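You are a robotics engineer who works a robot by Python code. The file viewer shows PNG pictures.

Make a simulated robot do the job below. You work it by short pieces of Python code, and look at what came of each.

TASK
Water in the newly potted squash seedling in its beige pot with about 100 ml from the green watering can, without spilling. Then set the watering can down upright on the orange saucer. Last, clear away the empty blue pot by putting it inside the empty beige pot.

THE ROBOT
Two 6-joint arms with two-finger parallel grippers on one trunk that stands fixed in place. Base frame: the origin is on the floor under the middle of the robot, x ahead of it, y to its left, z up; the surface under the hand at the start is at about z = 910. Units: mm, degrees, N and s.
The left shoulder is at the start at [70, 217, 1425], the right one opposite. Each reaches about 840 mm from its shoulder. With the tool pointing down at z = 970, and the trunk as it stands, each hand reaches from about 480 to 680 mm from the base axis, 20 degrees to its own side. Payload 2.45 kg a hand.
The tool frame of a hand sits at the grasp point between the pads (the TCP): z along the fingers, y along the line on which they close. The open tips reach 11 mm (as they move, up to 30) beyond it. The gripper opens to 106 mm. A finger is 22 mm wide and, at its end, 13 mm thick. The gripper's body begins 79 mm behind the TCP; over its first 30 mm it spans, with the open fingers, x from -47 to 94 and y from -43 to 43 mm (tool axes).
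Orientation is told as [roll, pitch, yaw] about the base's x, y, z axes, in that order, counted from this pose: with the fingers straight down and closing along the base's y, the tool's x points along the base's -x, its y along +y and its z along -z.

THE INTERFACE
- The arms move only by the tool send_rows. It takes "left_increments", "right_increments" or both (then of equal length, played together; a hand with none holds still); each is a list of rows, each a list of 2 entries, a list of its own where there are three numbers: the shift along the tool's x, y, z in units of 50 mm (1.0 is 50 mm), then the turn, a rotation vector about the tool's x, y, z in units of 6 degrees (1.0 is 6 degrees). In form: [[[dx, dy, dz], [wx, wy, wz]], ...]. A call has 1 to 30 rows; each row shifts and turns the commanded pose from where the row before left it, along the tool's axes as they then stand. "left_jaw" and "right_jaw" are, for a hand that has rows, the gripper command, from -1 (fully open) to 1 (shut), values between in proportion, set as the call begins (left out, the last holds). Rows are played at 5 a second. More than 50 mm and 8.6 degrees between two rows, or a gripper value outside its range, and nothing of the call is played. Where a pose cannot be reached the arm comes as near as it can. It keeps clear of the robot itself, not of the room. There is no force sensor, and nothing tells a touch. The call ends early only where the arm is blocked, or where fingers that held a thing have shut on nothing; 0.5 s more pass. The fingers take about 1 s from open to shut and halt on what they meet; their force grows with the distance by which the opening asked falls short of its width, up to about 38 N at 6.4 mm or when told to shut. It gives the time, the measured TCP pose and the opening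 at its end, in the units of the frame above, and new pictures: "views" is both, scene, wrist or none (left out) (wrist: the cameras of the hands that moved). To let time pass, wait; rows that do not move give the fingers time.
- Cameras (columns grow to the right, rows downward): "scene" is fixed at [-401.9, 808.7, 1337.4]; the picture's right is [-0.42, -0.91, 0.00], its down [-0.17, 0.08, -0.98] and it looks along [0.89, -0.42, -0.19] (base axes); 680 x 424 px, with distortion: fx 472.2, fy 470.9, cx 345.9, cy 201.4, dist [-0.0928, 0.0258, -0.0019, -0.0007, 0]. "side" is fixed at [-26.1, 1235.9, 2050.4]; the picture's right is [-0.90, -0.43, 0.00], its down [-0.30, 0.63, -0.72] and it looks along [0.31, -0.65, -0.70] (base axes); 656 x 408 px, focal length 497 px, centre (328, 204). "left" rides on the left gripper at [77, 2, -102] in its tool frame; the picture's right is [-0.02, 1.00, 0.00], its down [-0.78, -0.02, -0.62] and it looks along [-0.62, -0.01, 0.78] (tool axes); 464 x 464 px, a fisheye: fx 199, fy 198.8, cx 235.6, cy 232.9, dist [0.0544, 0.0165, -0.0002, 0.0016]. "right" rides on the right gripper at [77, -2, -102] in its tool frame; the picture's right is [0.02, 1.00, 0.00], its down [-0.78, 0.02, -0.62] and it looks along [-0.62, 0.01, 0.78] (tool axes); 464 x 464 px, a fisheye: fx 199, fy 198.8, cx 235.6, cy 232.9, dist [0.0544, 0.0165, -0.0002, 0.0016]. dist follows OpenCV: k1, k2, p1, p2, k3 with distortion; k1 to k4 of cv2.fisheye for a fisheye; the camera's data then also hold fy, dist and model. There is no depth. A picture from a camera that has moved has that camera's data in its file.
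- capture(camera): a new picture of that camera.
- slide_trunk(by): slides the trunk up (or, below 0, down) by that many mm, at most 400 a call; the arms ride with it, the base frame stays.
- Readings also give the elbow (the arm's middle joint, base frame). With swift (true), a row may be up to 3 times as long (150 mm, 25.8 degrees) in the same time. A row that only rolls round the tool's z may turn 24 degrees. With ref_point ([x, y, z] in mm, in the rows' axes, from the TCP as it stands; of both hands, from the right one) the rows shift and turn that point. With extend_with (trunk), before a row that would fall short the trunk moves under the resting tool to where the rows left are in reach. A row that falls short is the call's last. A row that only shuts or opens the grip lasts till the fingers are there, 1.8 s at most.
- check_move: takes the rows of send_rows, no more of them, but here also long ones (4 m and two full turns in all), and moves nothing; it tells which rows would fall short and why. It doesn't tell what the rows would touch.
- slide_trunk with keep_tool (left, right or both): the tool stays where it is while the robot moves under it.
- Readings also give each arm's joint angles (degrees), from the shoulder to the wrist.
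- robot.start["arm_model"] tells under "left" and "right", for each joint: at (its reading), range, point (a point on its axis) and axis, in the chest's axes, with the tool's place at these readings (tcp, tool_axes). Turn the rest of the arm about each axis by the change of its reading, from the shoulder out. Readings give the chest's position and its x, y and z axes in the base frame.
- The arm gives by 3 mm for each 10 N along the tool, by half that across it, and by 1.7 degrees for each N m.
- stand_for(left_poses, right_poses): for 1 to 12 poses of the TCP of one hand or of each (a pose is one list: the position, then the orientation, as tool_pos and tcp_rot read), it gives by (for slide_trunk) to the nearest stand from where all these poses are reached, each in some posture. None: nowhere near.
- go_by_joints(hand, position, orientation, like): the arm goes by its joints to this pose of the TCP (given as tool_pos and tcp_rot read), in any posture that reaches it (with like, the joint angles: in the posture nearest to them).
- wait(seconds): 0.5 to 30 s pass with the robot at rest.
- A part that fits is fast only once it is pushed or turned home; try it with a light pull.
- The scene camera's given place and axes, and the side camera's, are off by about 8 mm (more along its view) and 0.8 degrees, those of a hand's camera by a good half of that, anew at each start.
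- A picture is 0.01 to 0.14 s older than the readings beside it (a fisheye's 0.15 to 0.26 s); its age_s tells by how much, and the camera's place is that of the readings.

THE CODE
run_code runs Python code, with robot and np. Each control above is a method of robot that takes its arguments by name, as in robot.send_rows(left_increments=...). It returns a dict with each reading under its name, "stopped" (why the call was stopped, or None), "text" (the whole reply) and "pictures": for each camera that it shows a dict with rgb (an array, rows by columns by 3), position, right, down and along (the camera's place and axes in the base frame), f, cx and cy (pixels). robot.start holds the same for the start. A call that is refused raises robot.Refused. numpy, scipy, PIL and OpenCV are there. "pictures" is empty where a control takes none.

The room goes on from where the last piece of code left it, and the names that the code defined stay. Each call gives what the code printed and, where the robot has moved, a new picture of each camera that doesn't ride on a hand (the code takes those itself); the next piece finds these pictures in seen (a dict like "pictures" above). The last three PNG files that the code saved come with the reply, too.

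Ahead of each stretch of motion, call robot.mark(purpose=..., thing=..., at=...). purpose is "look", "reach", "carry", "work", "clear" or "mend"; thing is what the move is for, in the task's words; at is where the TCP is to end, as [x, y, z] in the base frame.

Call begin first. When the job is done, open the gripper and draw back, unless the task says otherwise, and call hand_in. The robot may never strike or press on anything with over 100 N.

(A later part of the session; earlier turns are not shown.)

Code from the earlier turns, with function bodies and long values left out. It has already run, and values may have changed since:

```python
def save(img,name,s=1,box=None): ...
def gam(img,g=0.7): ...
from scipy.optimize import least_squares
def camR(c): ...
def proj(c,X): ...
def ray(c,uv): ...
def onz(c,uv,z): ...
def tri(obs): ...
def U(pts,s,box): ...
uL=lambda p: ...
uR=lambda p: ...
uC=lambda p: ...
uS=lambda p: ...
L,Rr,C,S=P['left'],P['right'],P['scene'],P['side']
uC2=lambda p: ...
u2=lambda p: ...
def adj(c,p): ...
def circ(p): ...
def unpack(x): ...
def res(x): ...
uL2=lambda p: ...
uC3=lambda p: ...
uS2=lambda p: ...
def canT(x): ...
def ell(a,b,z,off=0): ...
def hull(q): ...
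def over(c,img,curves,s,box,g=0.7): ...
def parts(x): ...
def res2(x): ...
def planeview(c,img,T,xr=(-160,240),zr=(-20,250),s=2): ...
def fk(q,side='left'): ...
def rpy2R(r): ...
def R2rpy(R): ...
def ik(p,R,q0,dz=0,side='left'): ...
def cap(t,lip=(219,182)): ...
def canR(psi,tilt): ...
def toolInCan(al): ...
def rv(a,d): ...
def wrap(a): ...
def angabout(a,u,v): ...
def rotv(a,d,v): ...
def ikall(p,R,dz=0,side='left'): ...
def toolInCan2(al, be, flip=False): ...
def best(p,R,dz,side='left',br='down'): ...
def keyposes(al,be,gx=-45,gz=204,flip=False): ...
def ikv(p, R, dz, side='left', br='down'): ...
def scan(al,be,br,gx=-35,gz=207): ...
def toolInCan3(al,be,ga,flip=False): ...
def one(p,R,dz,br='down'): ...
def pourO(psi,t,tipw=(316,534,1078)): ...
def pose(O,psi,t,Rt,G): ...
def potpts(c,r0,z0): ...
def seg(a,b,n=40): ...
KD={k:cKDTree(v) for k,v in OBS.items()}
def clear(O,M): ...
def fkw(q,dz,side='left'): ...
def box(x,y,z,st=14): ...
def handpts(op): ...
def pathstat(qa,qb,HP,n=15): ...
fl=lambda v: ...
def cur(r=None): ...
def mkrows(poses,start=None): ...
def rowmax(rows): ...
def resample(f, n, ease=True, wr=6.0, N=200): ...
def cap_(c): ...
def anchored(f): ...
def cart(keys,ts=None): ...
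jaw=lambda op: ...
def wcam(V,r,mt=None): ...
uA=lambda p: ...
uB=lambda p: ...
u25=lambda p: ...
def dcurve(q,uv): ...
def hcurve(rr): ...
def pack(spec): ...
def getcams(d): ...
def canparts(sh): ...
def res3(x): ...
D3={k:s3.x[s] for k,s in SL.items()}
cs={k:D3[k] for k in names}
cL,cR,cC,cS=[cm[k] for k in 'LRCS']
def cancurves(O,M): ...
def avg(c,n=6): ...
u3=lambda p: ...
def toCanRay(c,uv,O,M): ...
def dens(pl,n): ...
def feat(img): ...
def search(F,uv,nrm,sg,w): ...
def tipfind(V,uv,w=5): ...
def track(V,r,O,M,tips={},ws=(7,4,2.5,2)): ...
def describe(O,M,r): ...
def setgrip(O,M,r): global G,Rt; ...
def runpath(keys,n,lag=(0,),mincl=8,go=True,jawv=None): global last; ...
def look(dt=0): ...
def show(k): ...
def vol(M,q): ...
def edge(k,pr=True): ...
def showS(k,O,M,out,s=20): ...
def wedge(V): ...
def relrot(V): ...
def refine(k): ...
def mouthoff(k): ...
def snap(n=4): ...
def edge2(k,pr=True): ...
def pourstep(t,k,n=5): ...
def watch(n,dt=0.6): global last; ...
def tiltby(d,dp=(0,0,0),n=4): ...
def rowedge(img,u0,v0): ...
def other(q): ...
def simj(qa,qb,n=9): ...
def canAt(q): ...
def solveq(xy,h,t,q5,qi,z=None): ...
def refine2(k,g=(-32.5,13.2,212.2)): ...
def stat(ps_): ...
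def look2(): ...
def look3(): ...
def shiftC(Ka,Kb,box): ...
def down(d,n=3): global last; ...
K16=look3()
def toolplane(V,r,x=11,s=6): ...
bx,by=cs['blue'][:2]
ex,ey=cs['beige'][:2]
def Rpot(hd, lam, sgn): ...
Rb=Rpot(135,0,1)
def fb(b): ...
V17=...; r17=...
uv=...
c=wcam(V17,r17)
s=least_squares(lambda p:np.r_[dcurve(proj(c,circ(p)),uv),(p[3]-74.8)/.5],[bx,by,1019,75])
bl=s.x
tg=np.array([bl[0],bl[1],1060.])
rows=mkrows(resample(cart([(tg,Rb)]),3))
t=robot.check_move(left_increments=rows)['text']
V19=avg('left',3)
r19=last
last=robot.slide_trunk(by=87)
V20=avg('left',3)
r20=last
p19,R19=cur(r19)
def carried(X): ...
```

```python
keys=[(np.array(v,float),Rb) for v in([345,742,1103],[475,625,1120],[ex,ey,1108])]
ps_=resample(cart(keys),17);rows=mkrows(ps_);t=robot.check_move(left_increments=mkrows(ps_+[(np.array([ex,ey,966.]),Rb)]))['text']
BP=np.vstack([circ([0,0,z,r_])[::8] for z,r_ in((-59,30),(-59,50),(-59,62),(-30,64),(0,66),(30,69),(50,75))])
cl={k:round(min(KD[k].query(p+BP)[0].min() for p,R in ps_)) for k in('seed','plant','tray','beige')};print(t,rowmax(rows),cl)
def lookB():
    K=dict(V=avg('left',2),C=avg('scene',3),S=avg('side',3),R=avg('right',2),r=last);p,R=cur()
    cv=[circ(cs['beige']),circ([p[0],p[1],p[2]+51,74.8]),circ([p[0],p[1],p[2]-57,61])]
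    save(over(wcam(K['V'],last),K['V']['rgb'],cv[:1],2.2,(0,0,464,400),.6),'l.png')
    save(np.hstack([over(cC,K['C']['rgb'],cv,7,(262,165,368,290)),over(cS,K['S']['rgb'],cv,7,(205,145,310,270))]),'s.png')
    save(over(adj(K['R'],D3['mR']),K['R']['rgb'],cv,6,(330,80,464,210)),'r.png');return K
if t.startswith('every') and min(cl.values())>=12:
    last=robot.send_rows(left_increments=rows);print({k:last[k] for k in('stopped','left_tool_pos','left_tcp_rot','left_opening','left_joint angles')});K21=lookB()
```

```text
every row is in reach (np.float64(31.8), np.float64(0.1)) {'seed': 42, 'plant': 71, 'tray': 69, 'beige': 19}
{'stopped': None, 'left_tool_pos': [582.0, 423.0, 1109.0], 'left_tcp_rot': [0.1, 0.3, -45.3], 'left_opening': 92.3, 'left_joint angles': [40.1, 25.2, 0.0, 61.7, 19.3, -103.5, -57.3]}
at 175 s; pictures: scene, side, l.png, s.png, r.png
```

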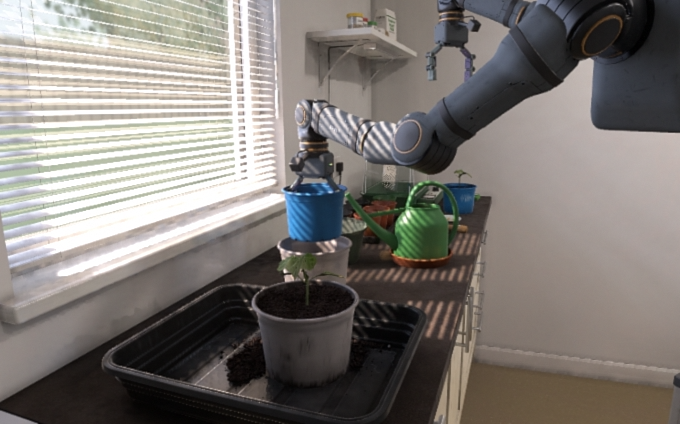

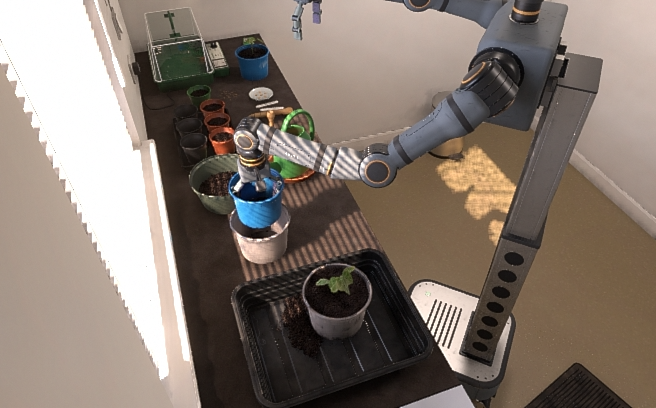

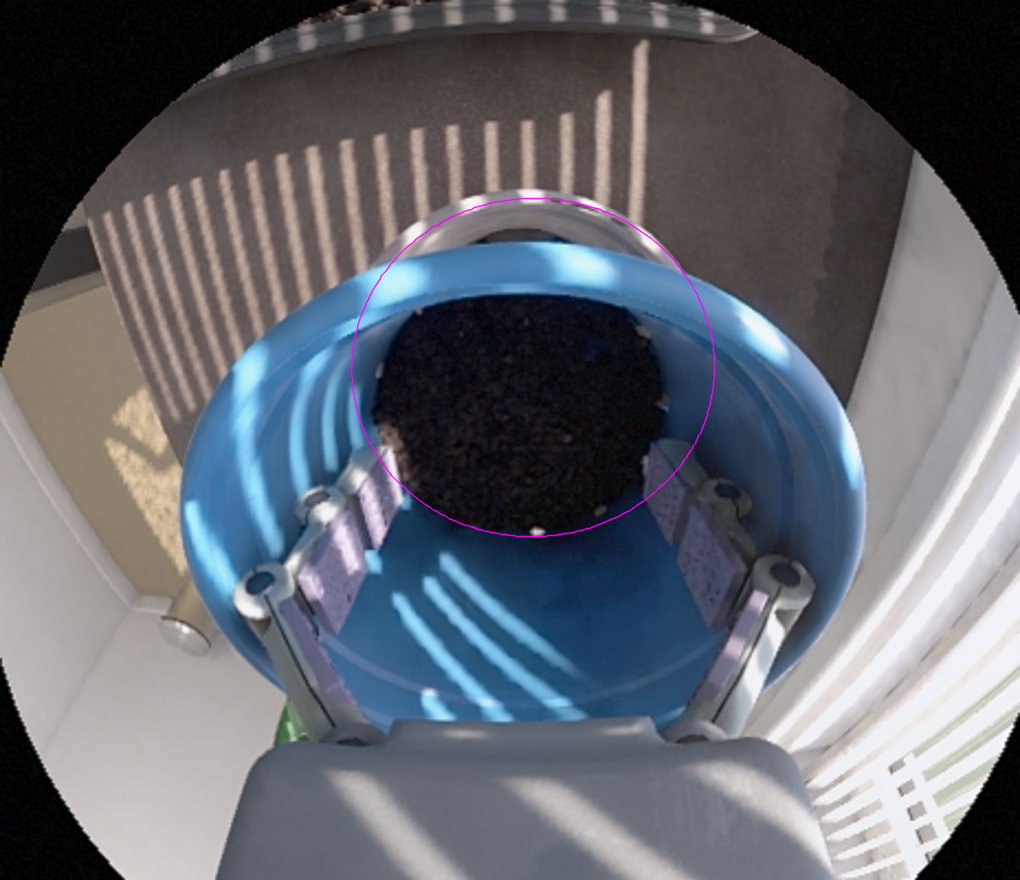

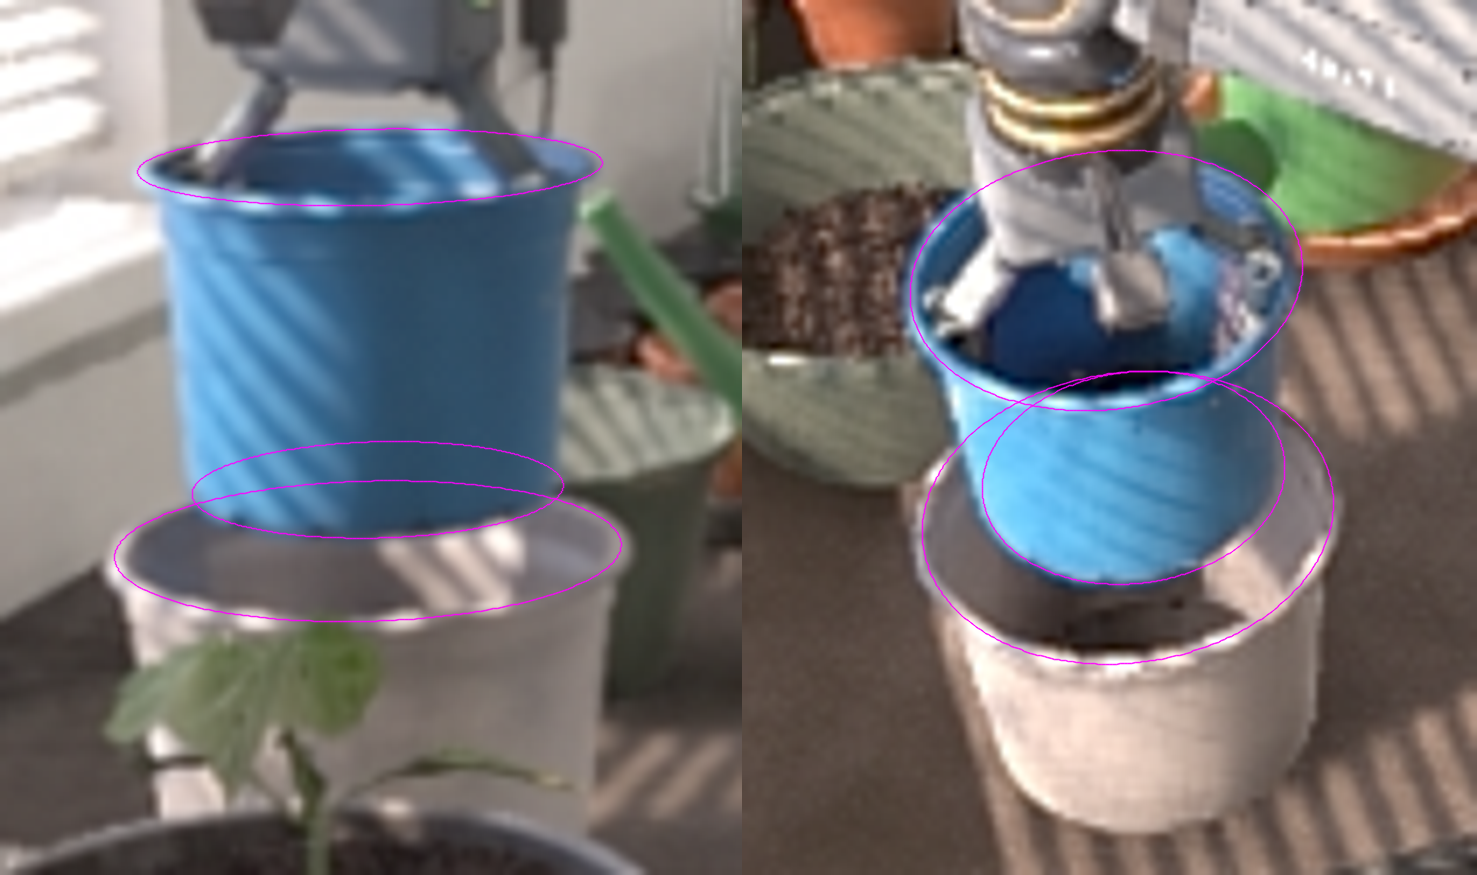

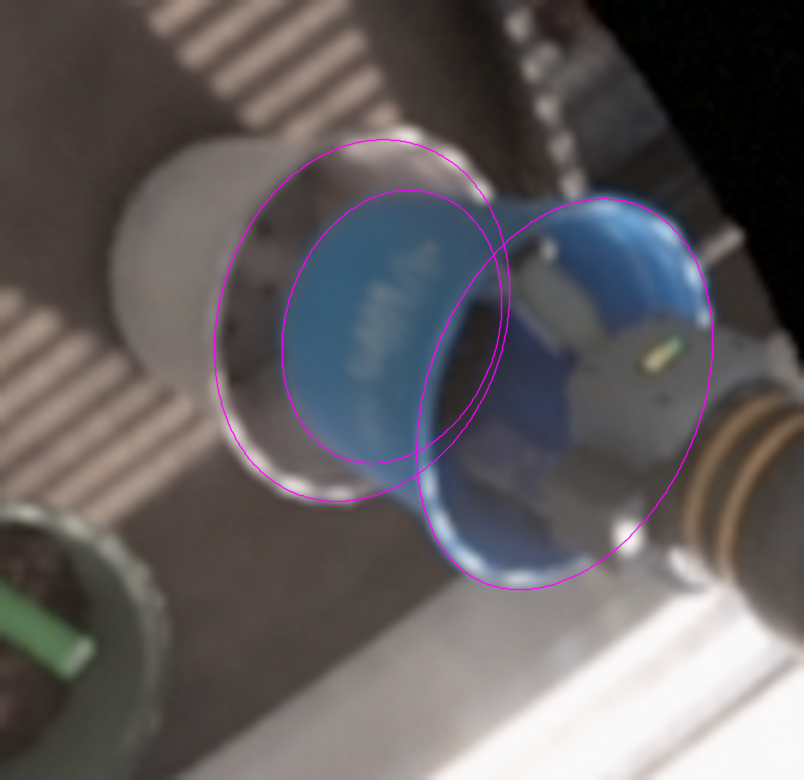

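```python
keys=[(np.array([584.3,424.8,1050.]),Rb),(np.array([584.3,424.8,971.5]),Rb)]
rows=mkrows(resample(cart(keys),14));t=robot.check_move(left_increments=rows)['text'];print(t)
if t.startswith('every'):
    last=robot.send_rows(left_increments=rows);print({k:last[k] for k in('stopped','left_tool_pos','left_tcp_rot','left_opening','left_joint angles','chest axes')},K21['r']['chest axes']);K22=lookB()
```

```text
every row is in reach
{'stopped': None, 'left_tool_pos': [586.9, 424.1, 970.8], 'left_tcp_rot': [0.2, -0.1, -44.9], 'left_opening': 92.3, 'left_joint angles': [46.3, 20.2, 0.0, 27.8, 14.3, -75.9, -63.2], 'chest axes': [[1.0, 0.0, -0.0038], [0.0, 1.0, -0.0013], [0.0038, 0.0013, 1.0]]} [[1.0, 0.0, -0.004], [0.0, 1.0, -0.0016], [0.004, 0.0016, 1.0]]
at 184 s; pictures: scene, side, l.png, s.png, r.png
```

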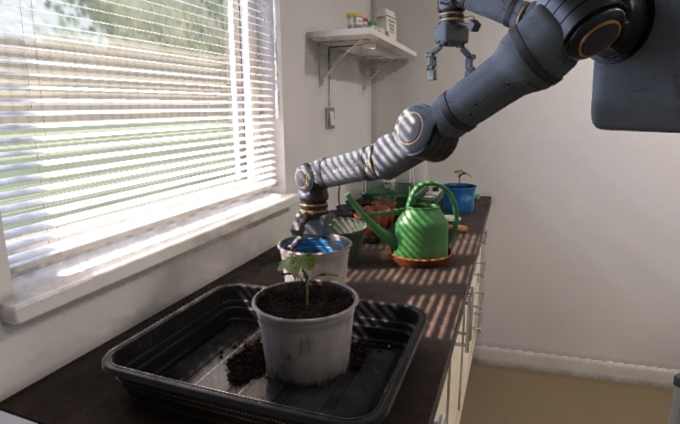

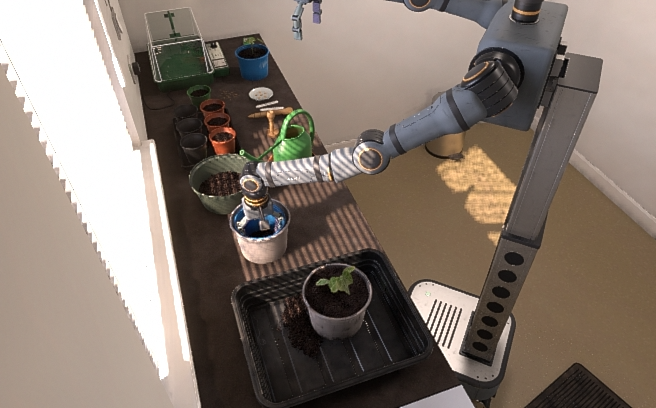

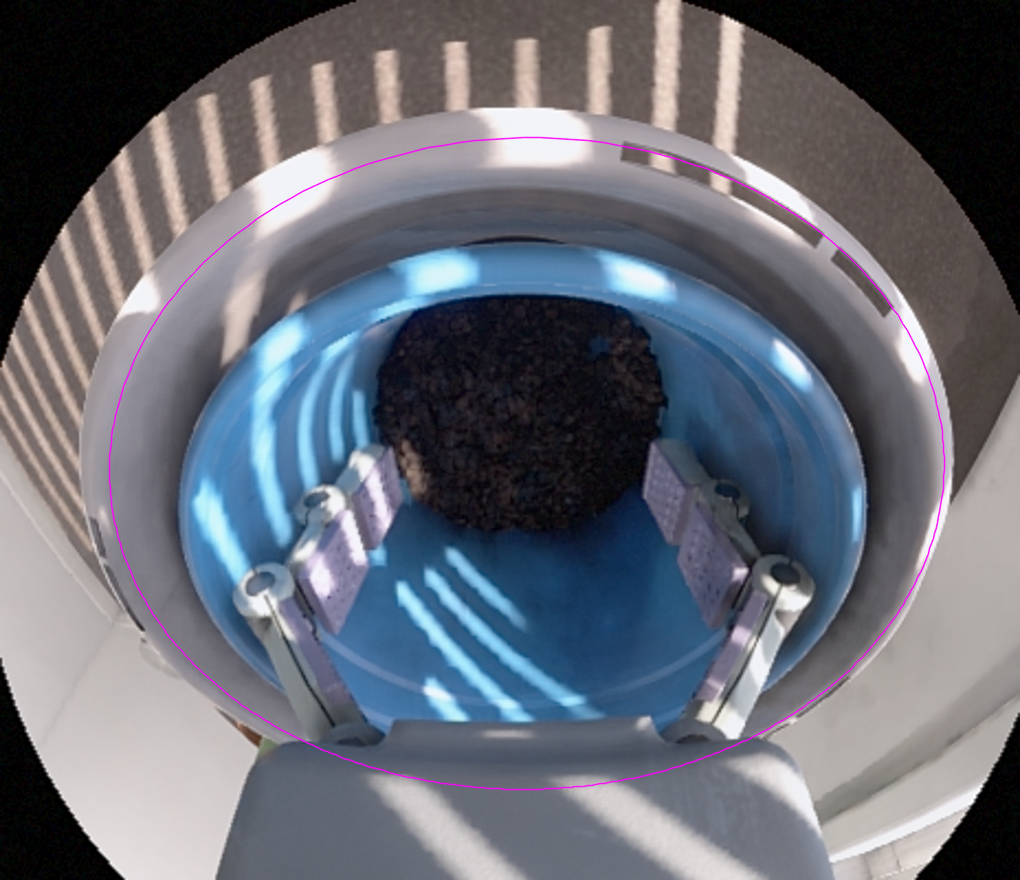

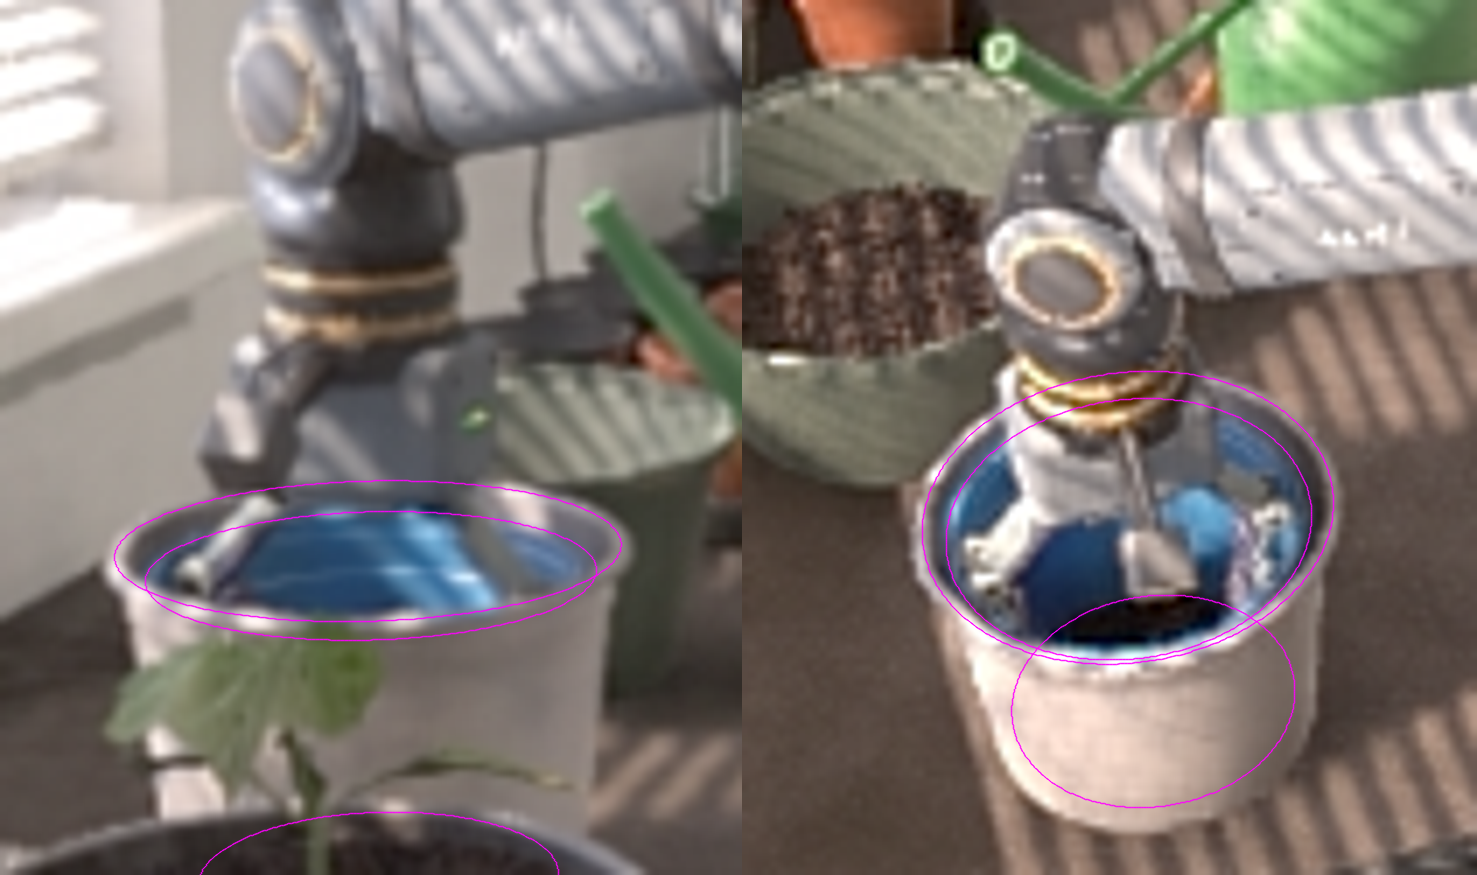

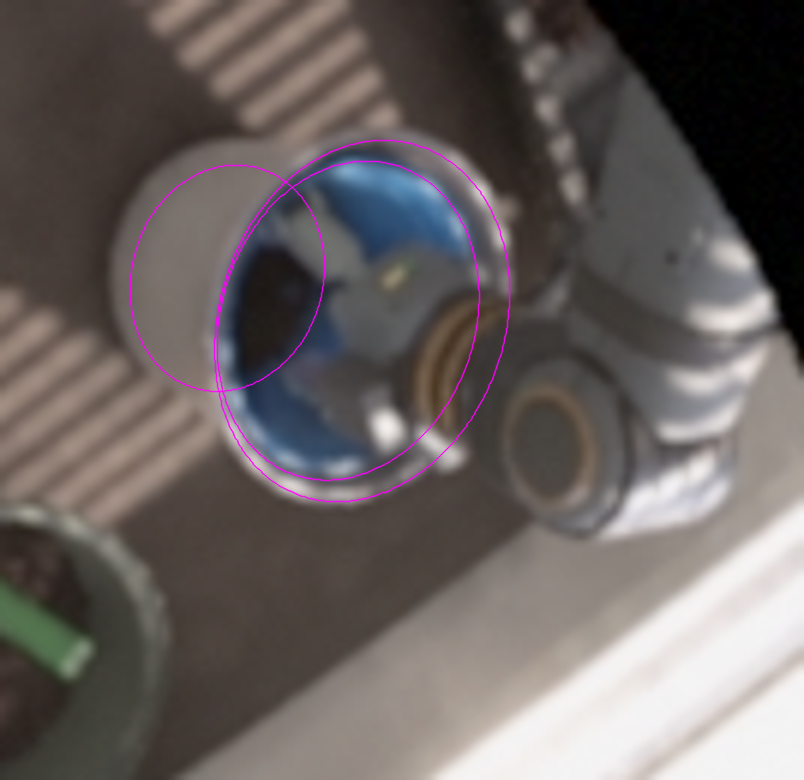

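```python
p,R=cur();end=(np.array([560,412,1185.]),rv([np.sin(.4),-np.cos(.4),0],14)@Rb)
robot.mark(purpose='clear',thing='empty blue pot',at=fl(end[0]))
last=robot.send_rows(left_increments=[[[0,0,0],[0,0,0]]],left_jaw=jaw(66));print(last['left_opening'],last['stopped'])
V23=cap_('left')
up=[(p+[-1,0,z],R) for z in(8,30,60,90,110)];rows=mkrows(up);t=robot.check_move(left_increments=mkrows(up+[end]))['text'];print(t)
if last['left_opening']<72 and t.startswith('every'):
    last=robot.send_rows(left_increments=rows)
    last=robot.send_rows(left_increments=mkrows(resample(cart([end]),6)),left_jaw=-1);print(last['text'])
KF=dict(V=avg('left',2),C=avg('scene',4),S=avg('side',4),R=avg('right',2))
for bx_ in((338,186,368,222),(400,205,442,225),(386,246,456,272)):print(shiftC(K16,KF,bx_))
save(np.hstack([gam(V23['rgb']),gam(KF['V']['rgb']),gam(KF['R']['rgb'])]),'l.png',1.3)
save(np.hstack([gam(S['rgb'])[:,130:450],gam(KF['S']['rgb'])[:,130:450]]),'s.png',2.6)
save(np.vstack([gam(C['rgb'])[165:424,90:500],gam(KF['C']['rgb'])[165:424,90:500]]),'r.png',2.6)
```

```text
66.0 None
every row is in reach
clock: 190.7
left_tool_pos: [559.7, 410.8, 1182.8]
left_tcp_rot: [12.9, -5.0, -45.4]
left_opening: 105.7
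left_joint angles: [28.2, 32.6, 0.0, 91.6, 27.1, -106.6, -46.2]
left_elbow: [212.1, 378.0, 1257.8]
right_tool_pos: [626.1, 15.2, 1418.9]
right_tcp_rot: [-0.1, 0.2, 0.0]
right_opening: 106.0
right_joint angles: [97.2, -22.1, 0.0, 18.2, 2.9, -114.8, 23.1]
right_elbow: [340.5, -103.4, 1531.3]
left joints allow a turn about the tool's z of: [120.0, -220.0]
trunk travel left (down, up): [-939.0, 1.0]
chest position: [4.6, 1.9, 1466.3]
chest axes: [[1.0, 0.0, -0.0035], [0.0, 1.0, -0.0015], [0.0035, 0.0015, 1.0]]
[-0.1 -0.1]
[ 0.1 -0.1]
[-0. -0.]
at 193 s; pictures: scene, side, l.png, s.png, r.png
```

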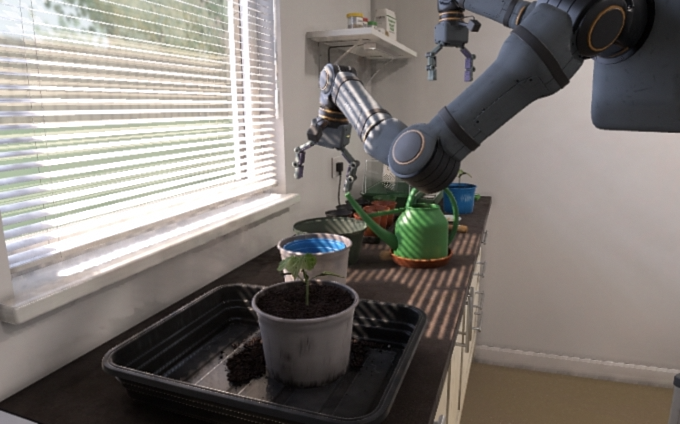

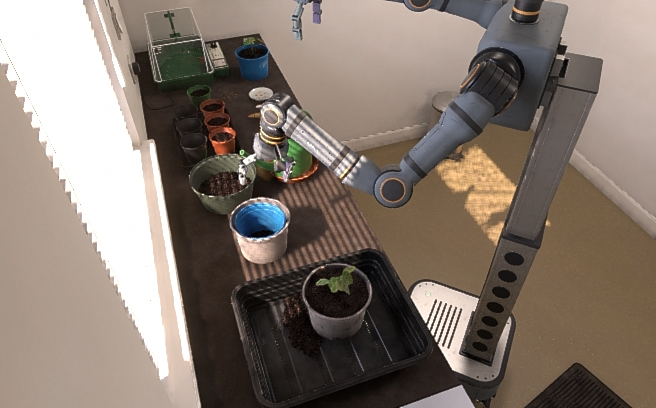

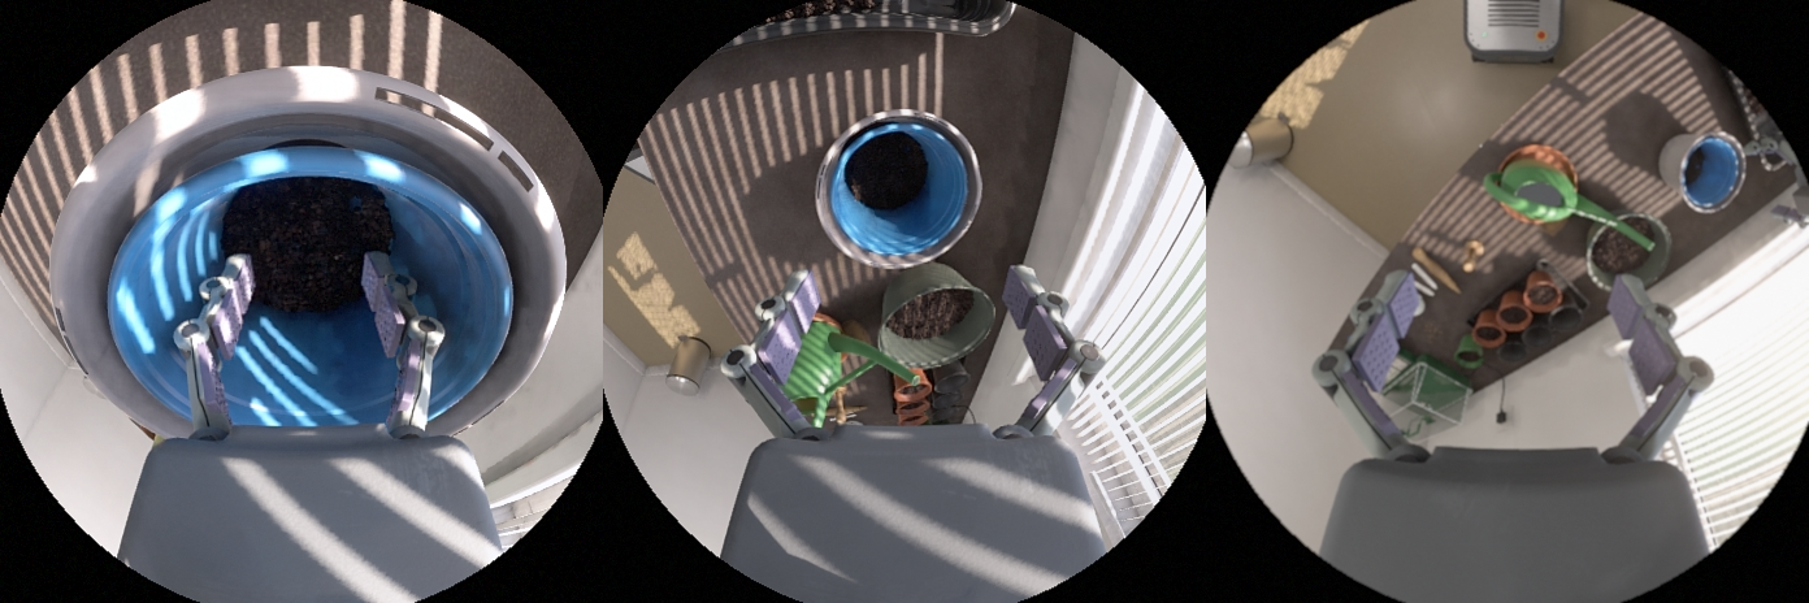

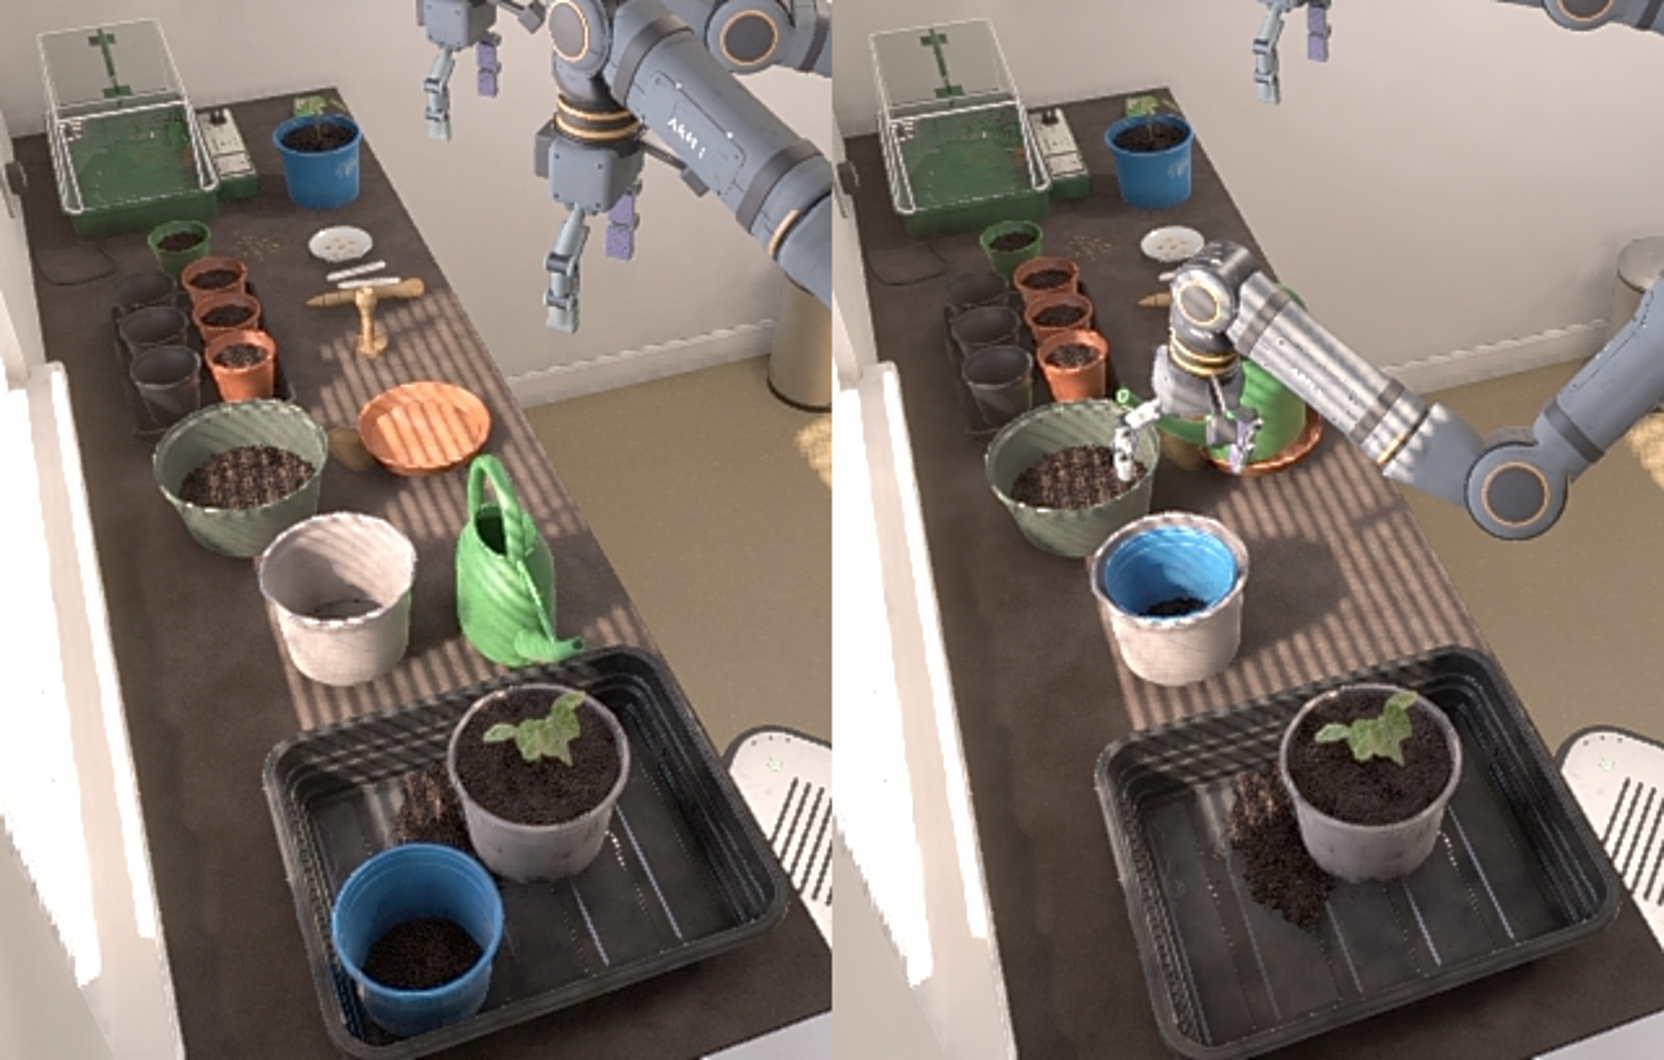

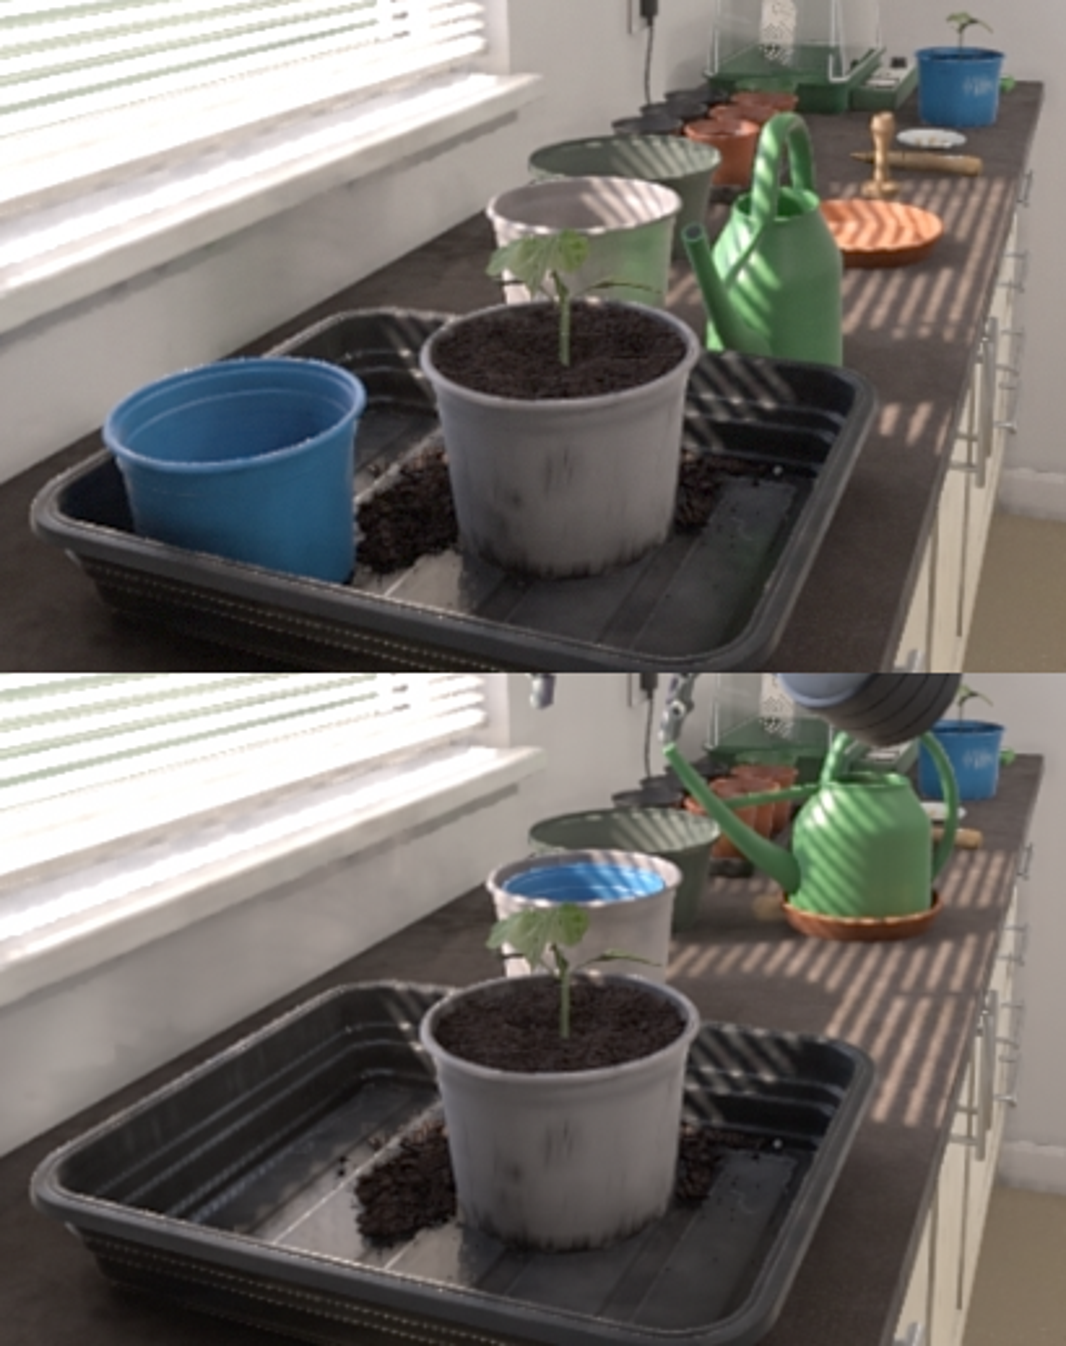

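Request:
hand_in()

```text
Handed in.
```

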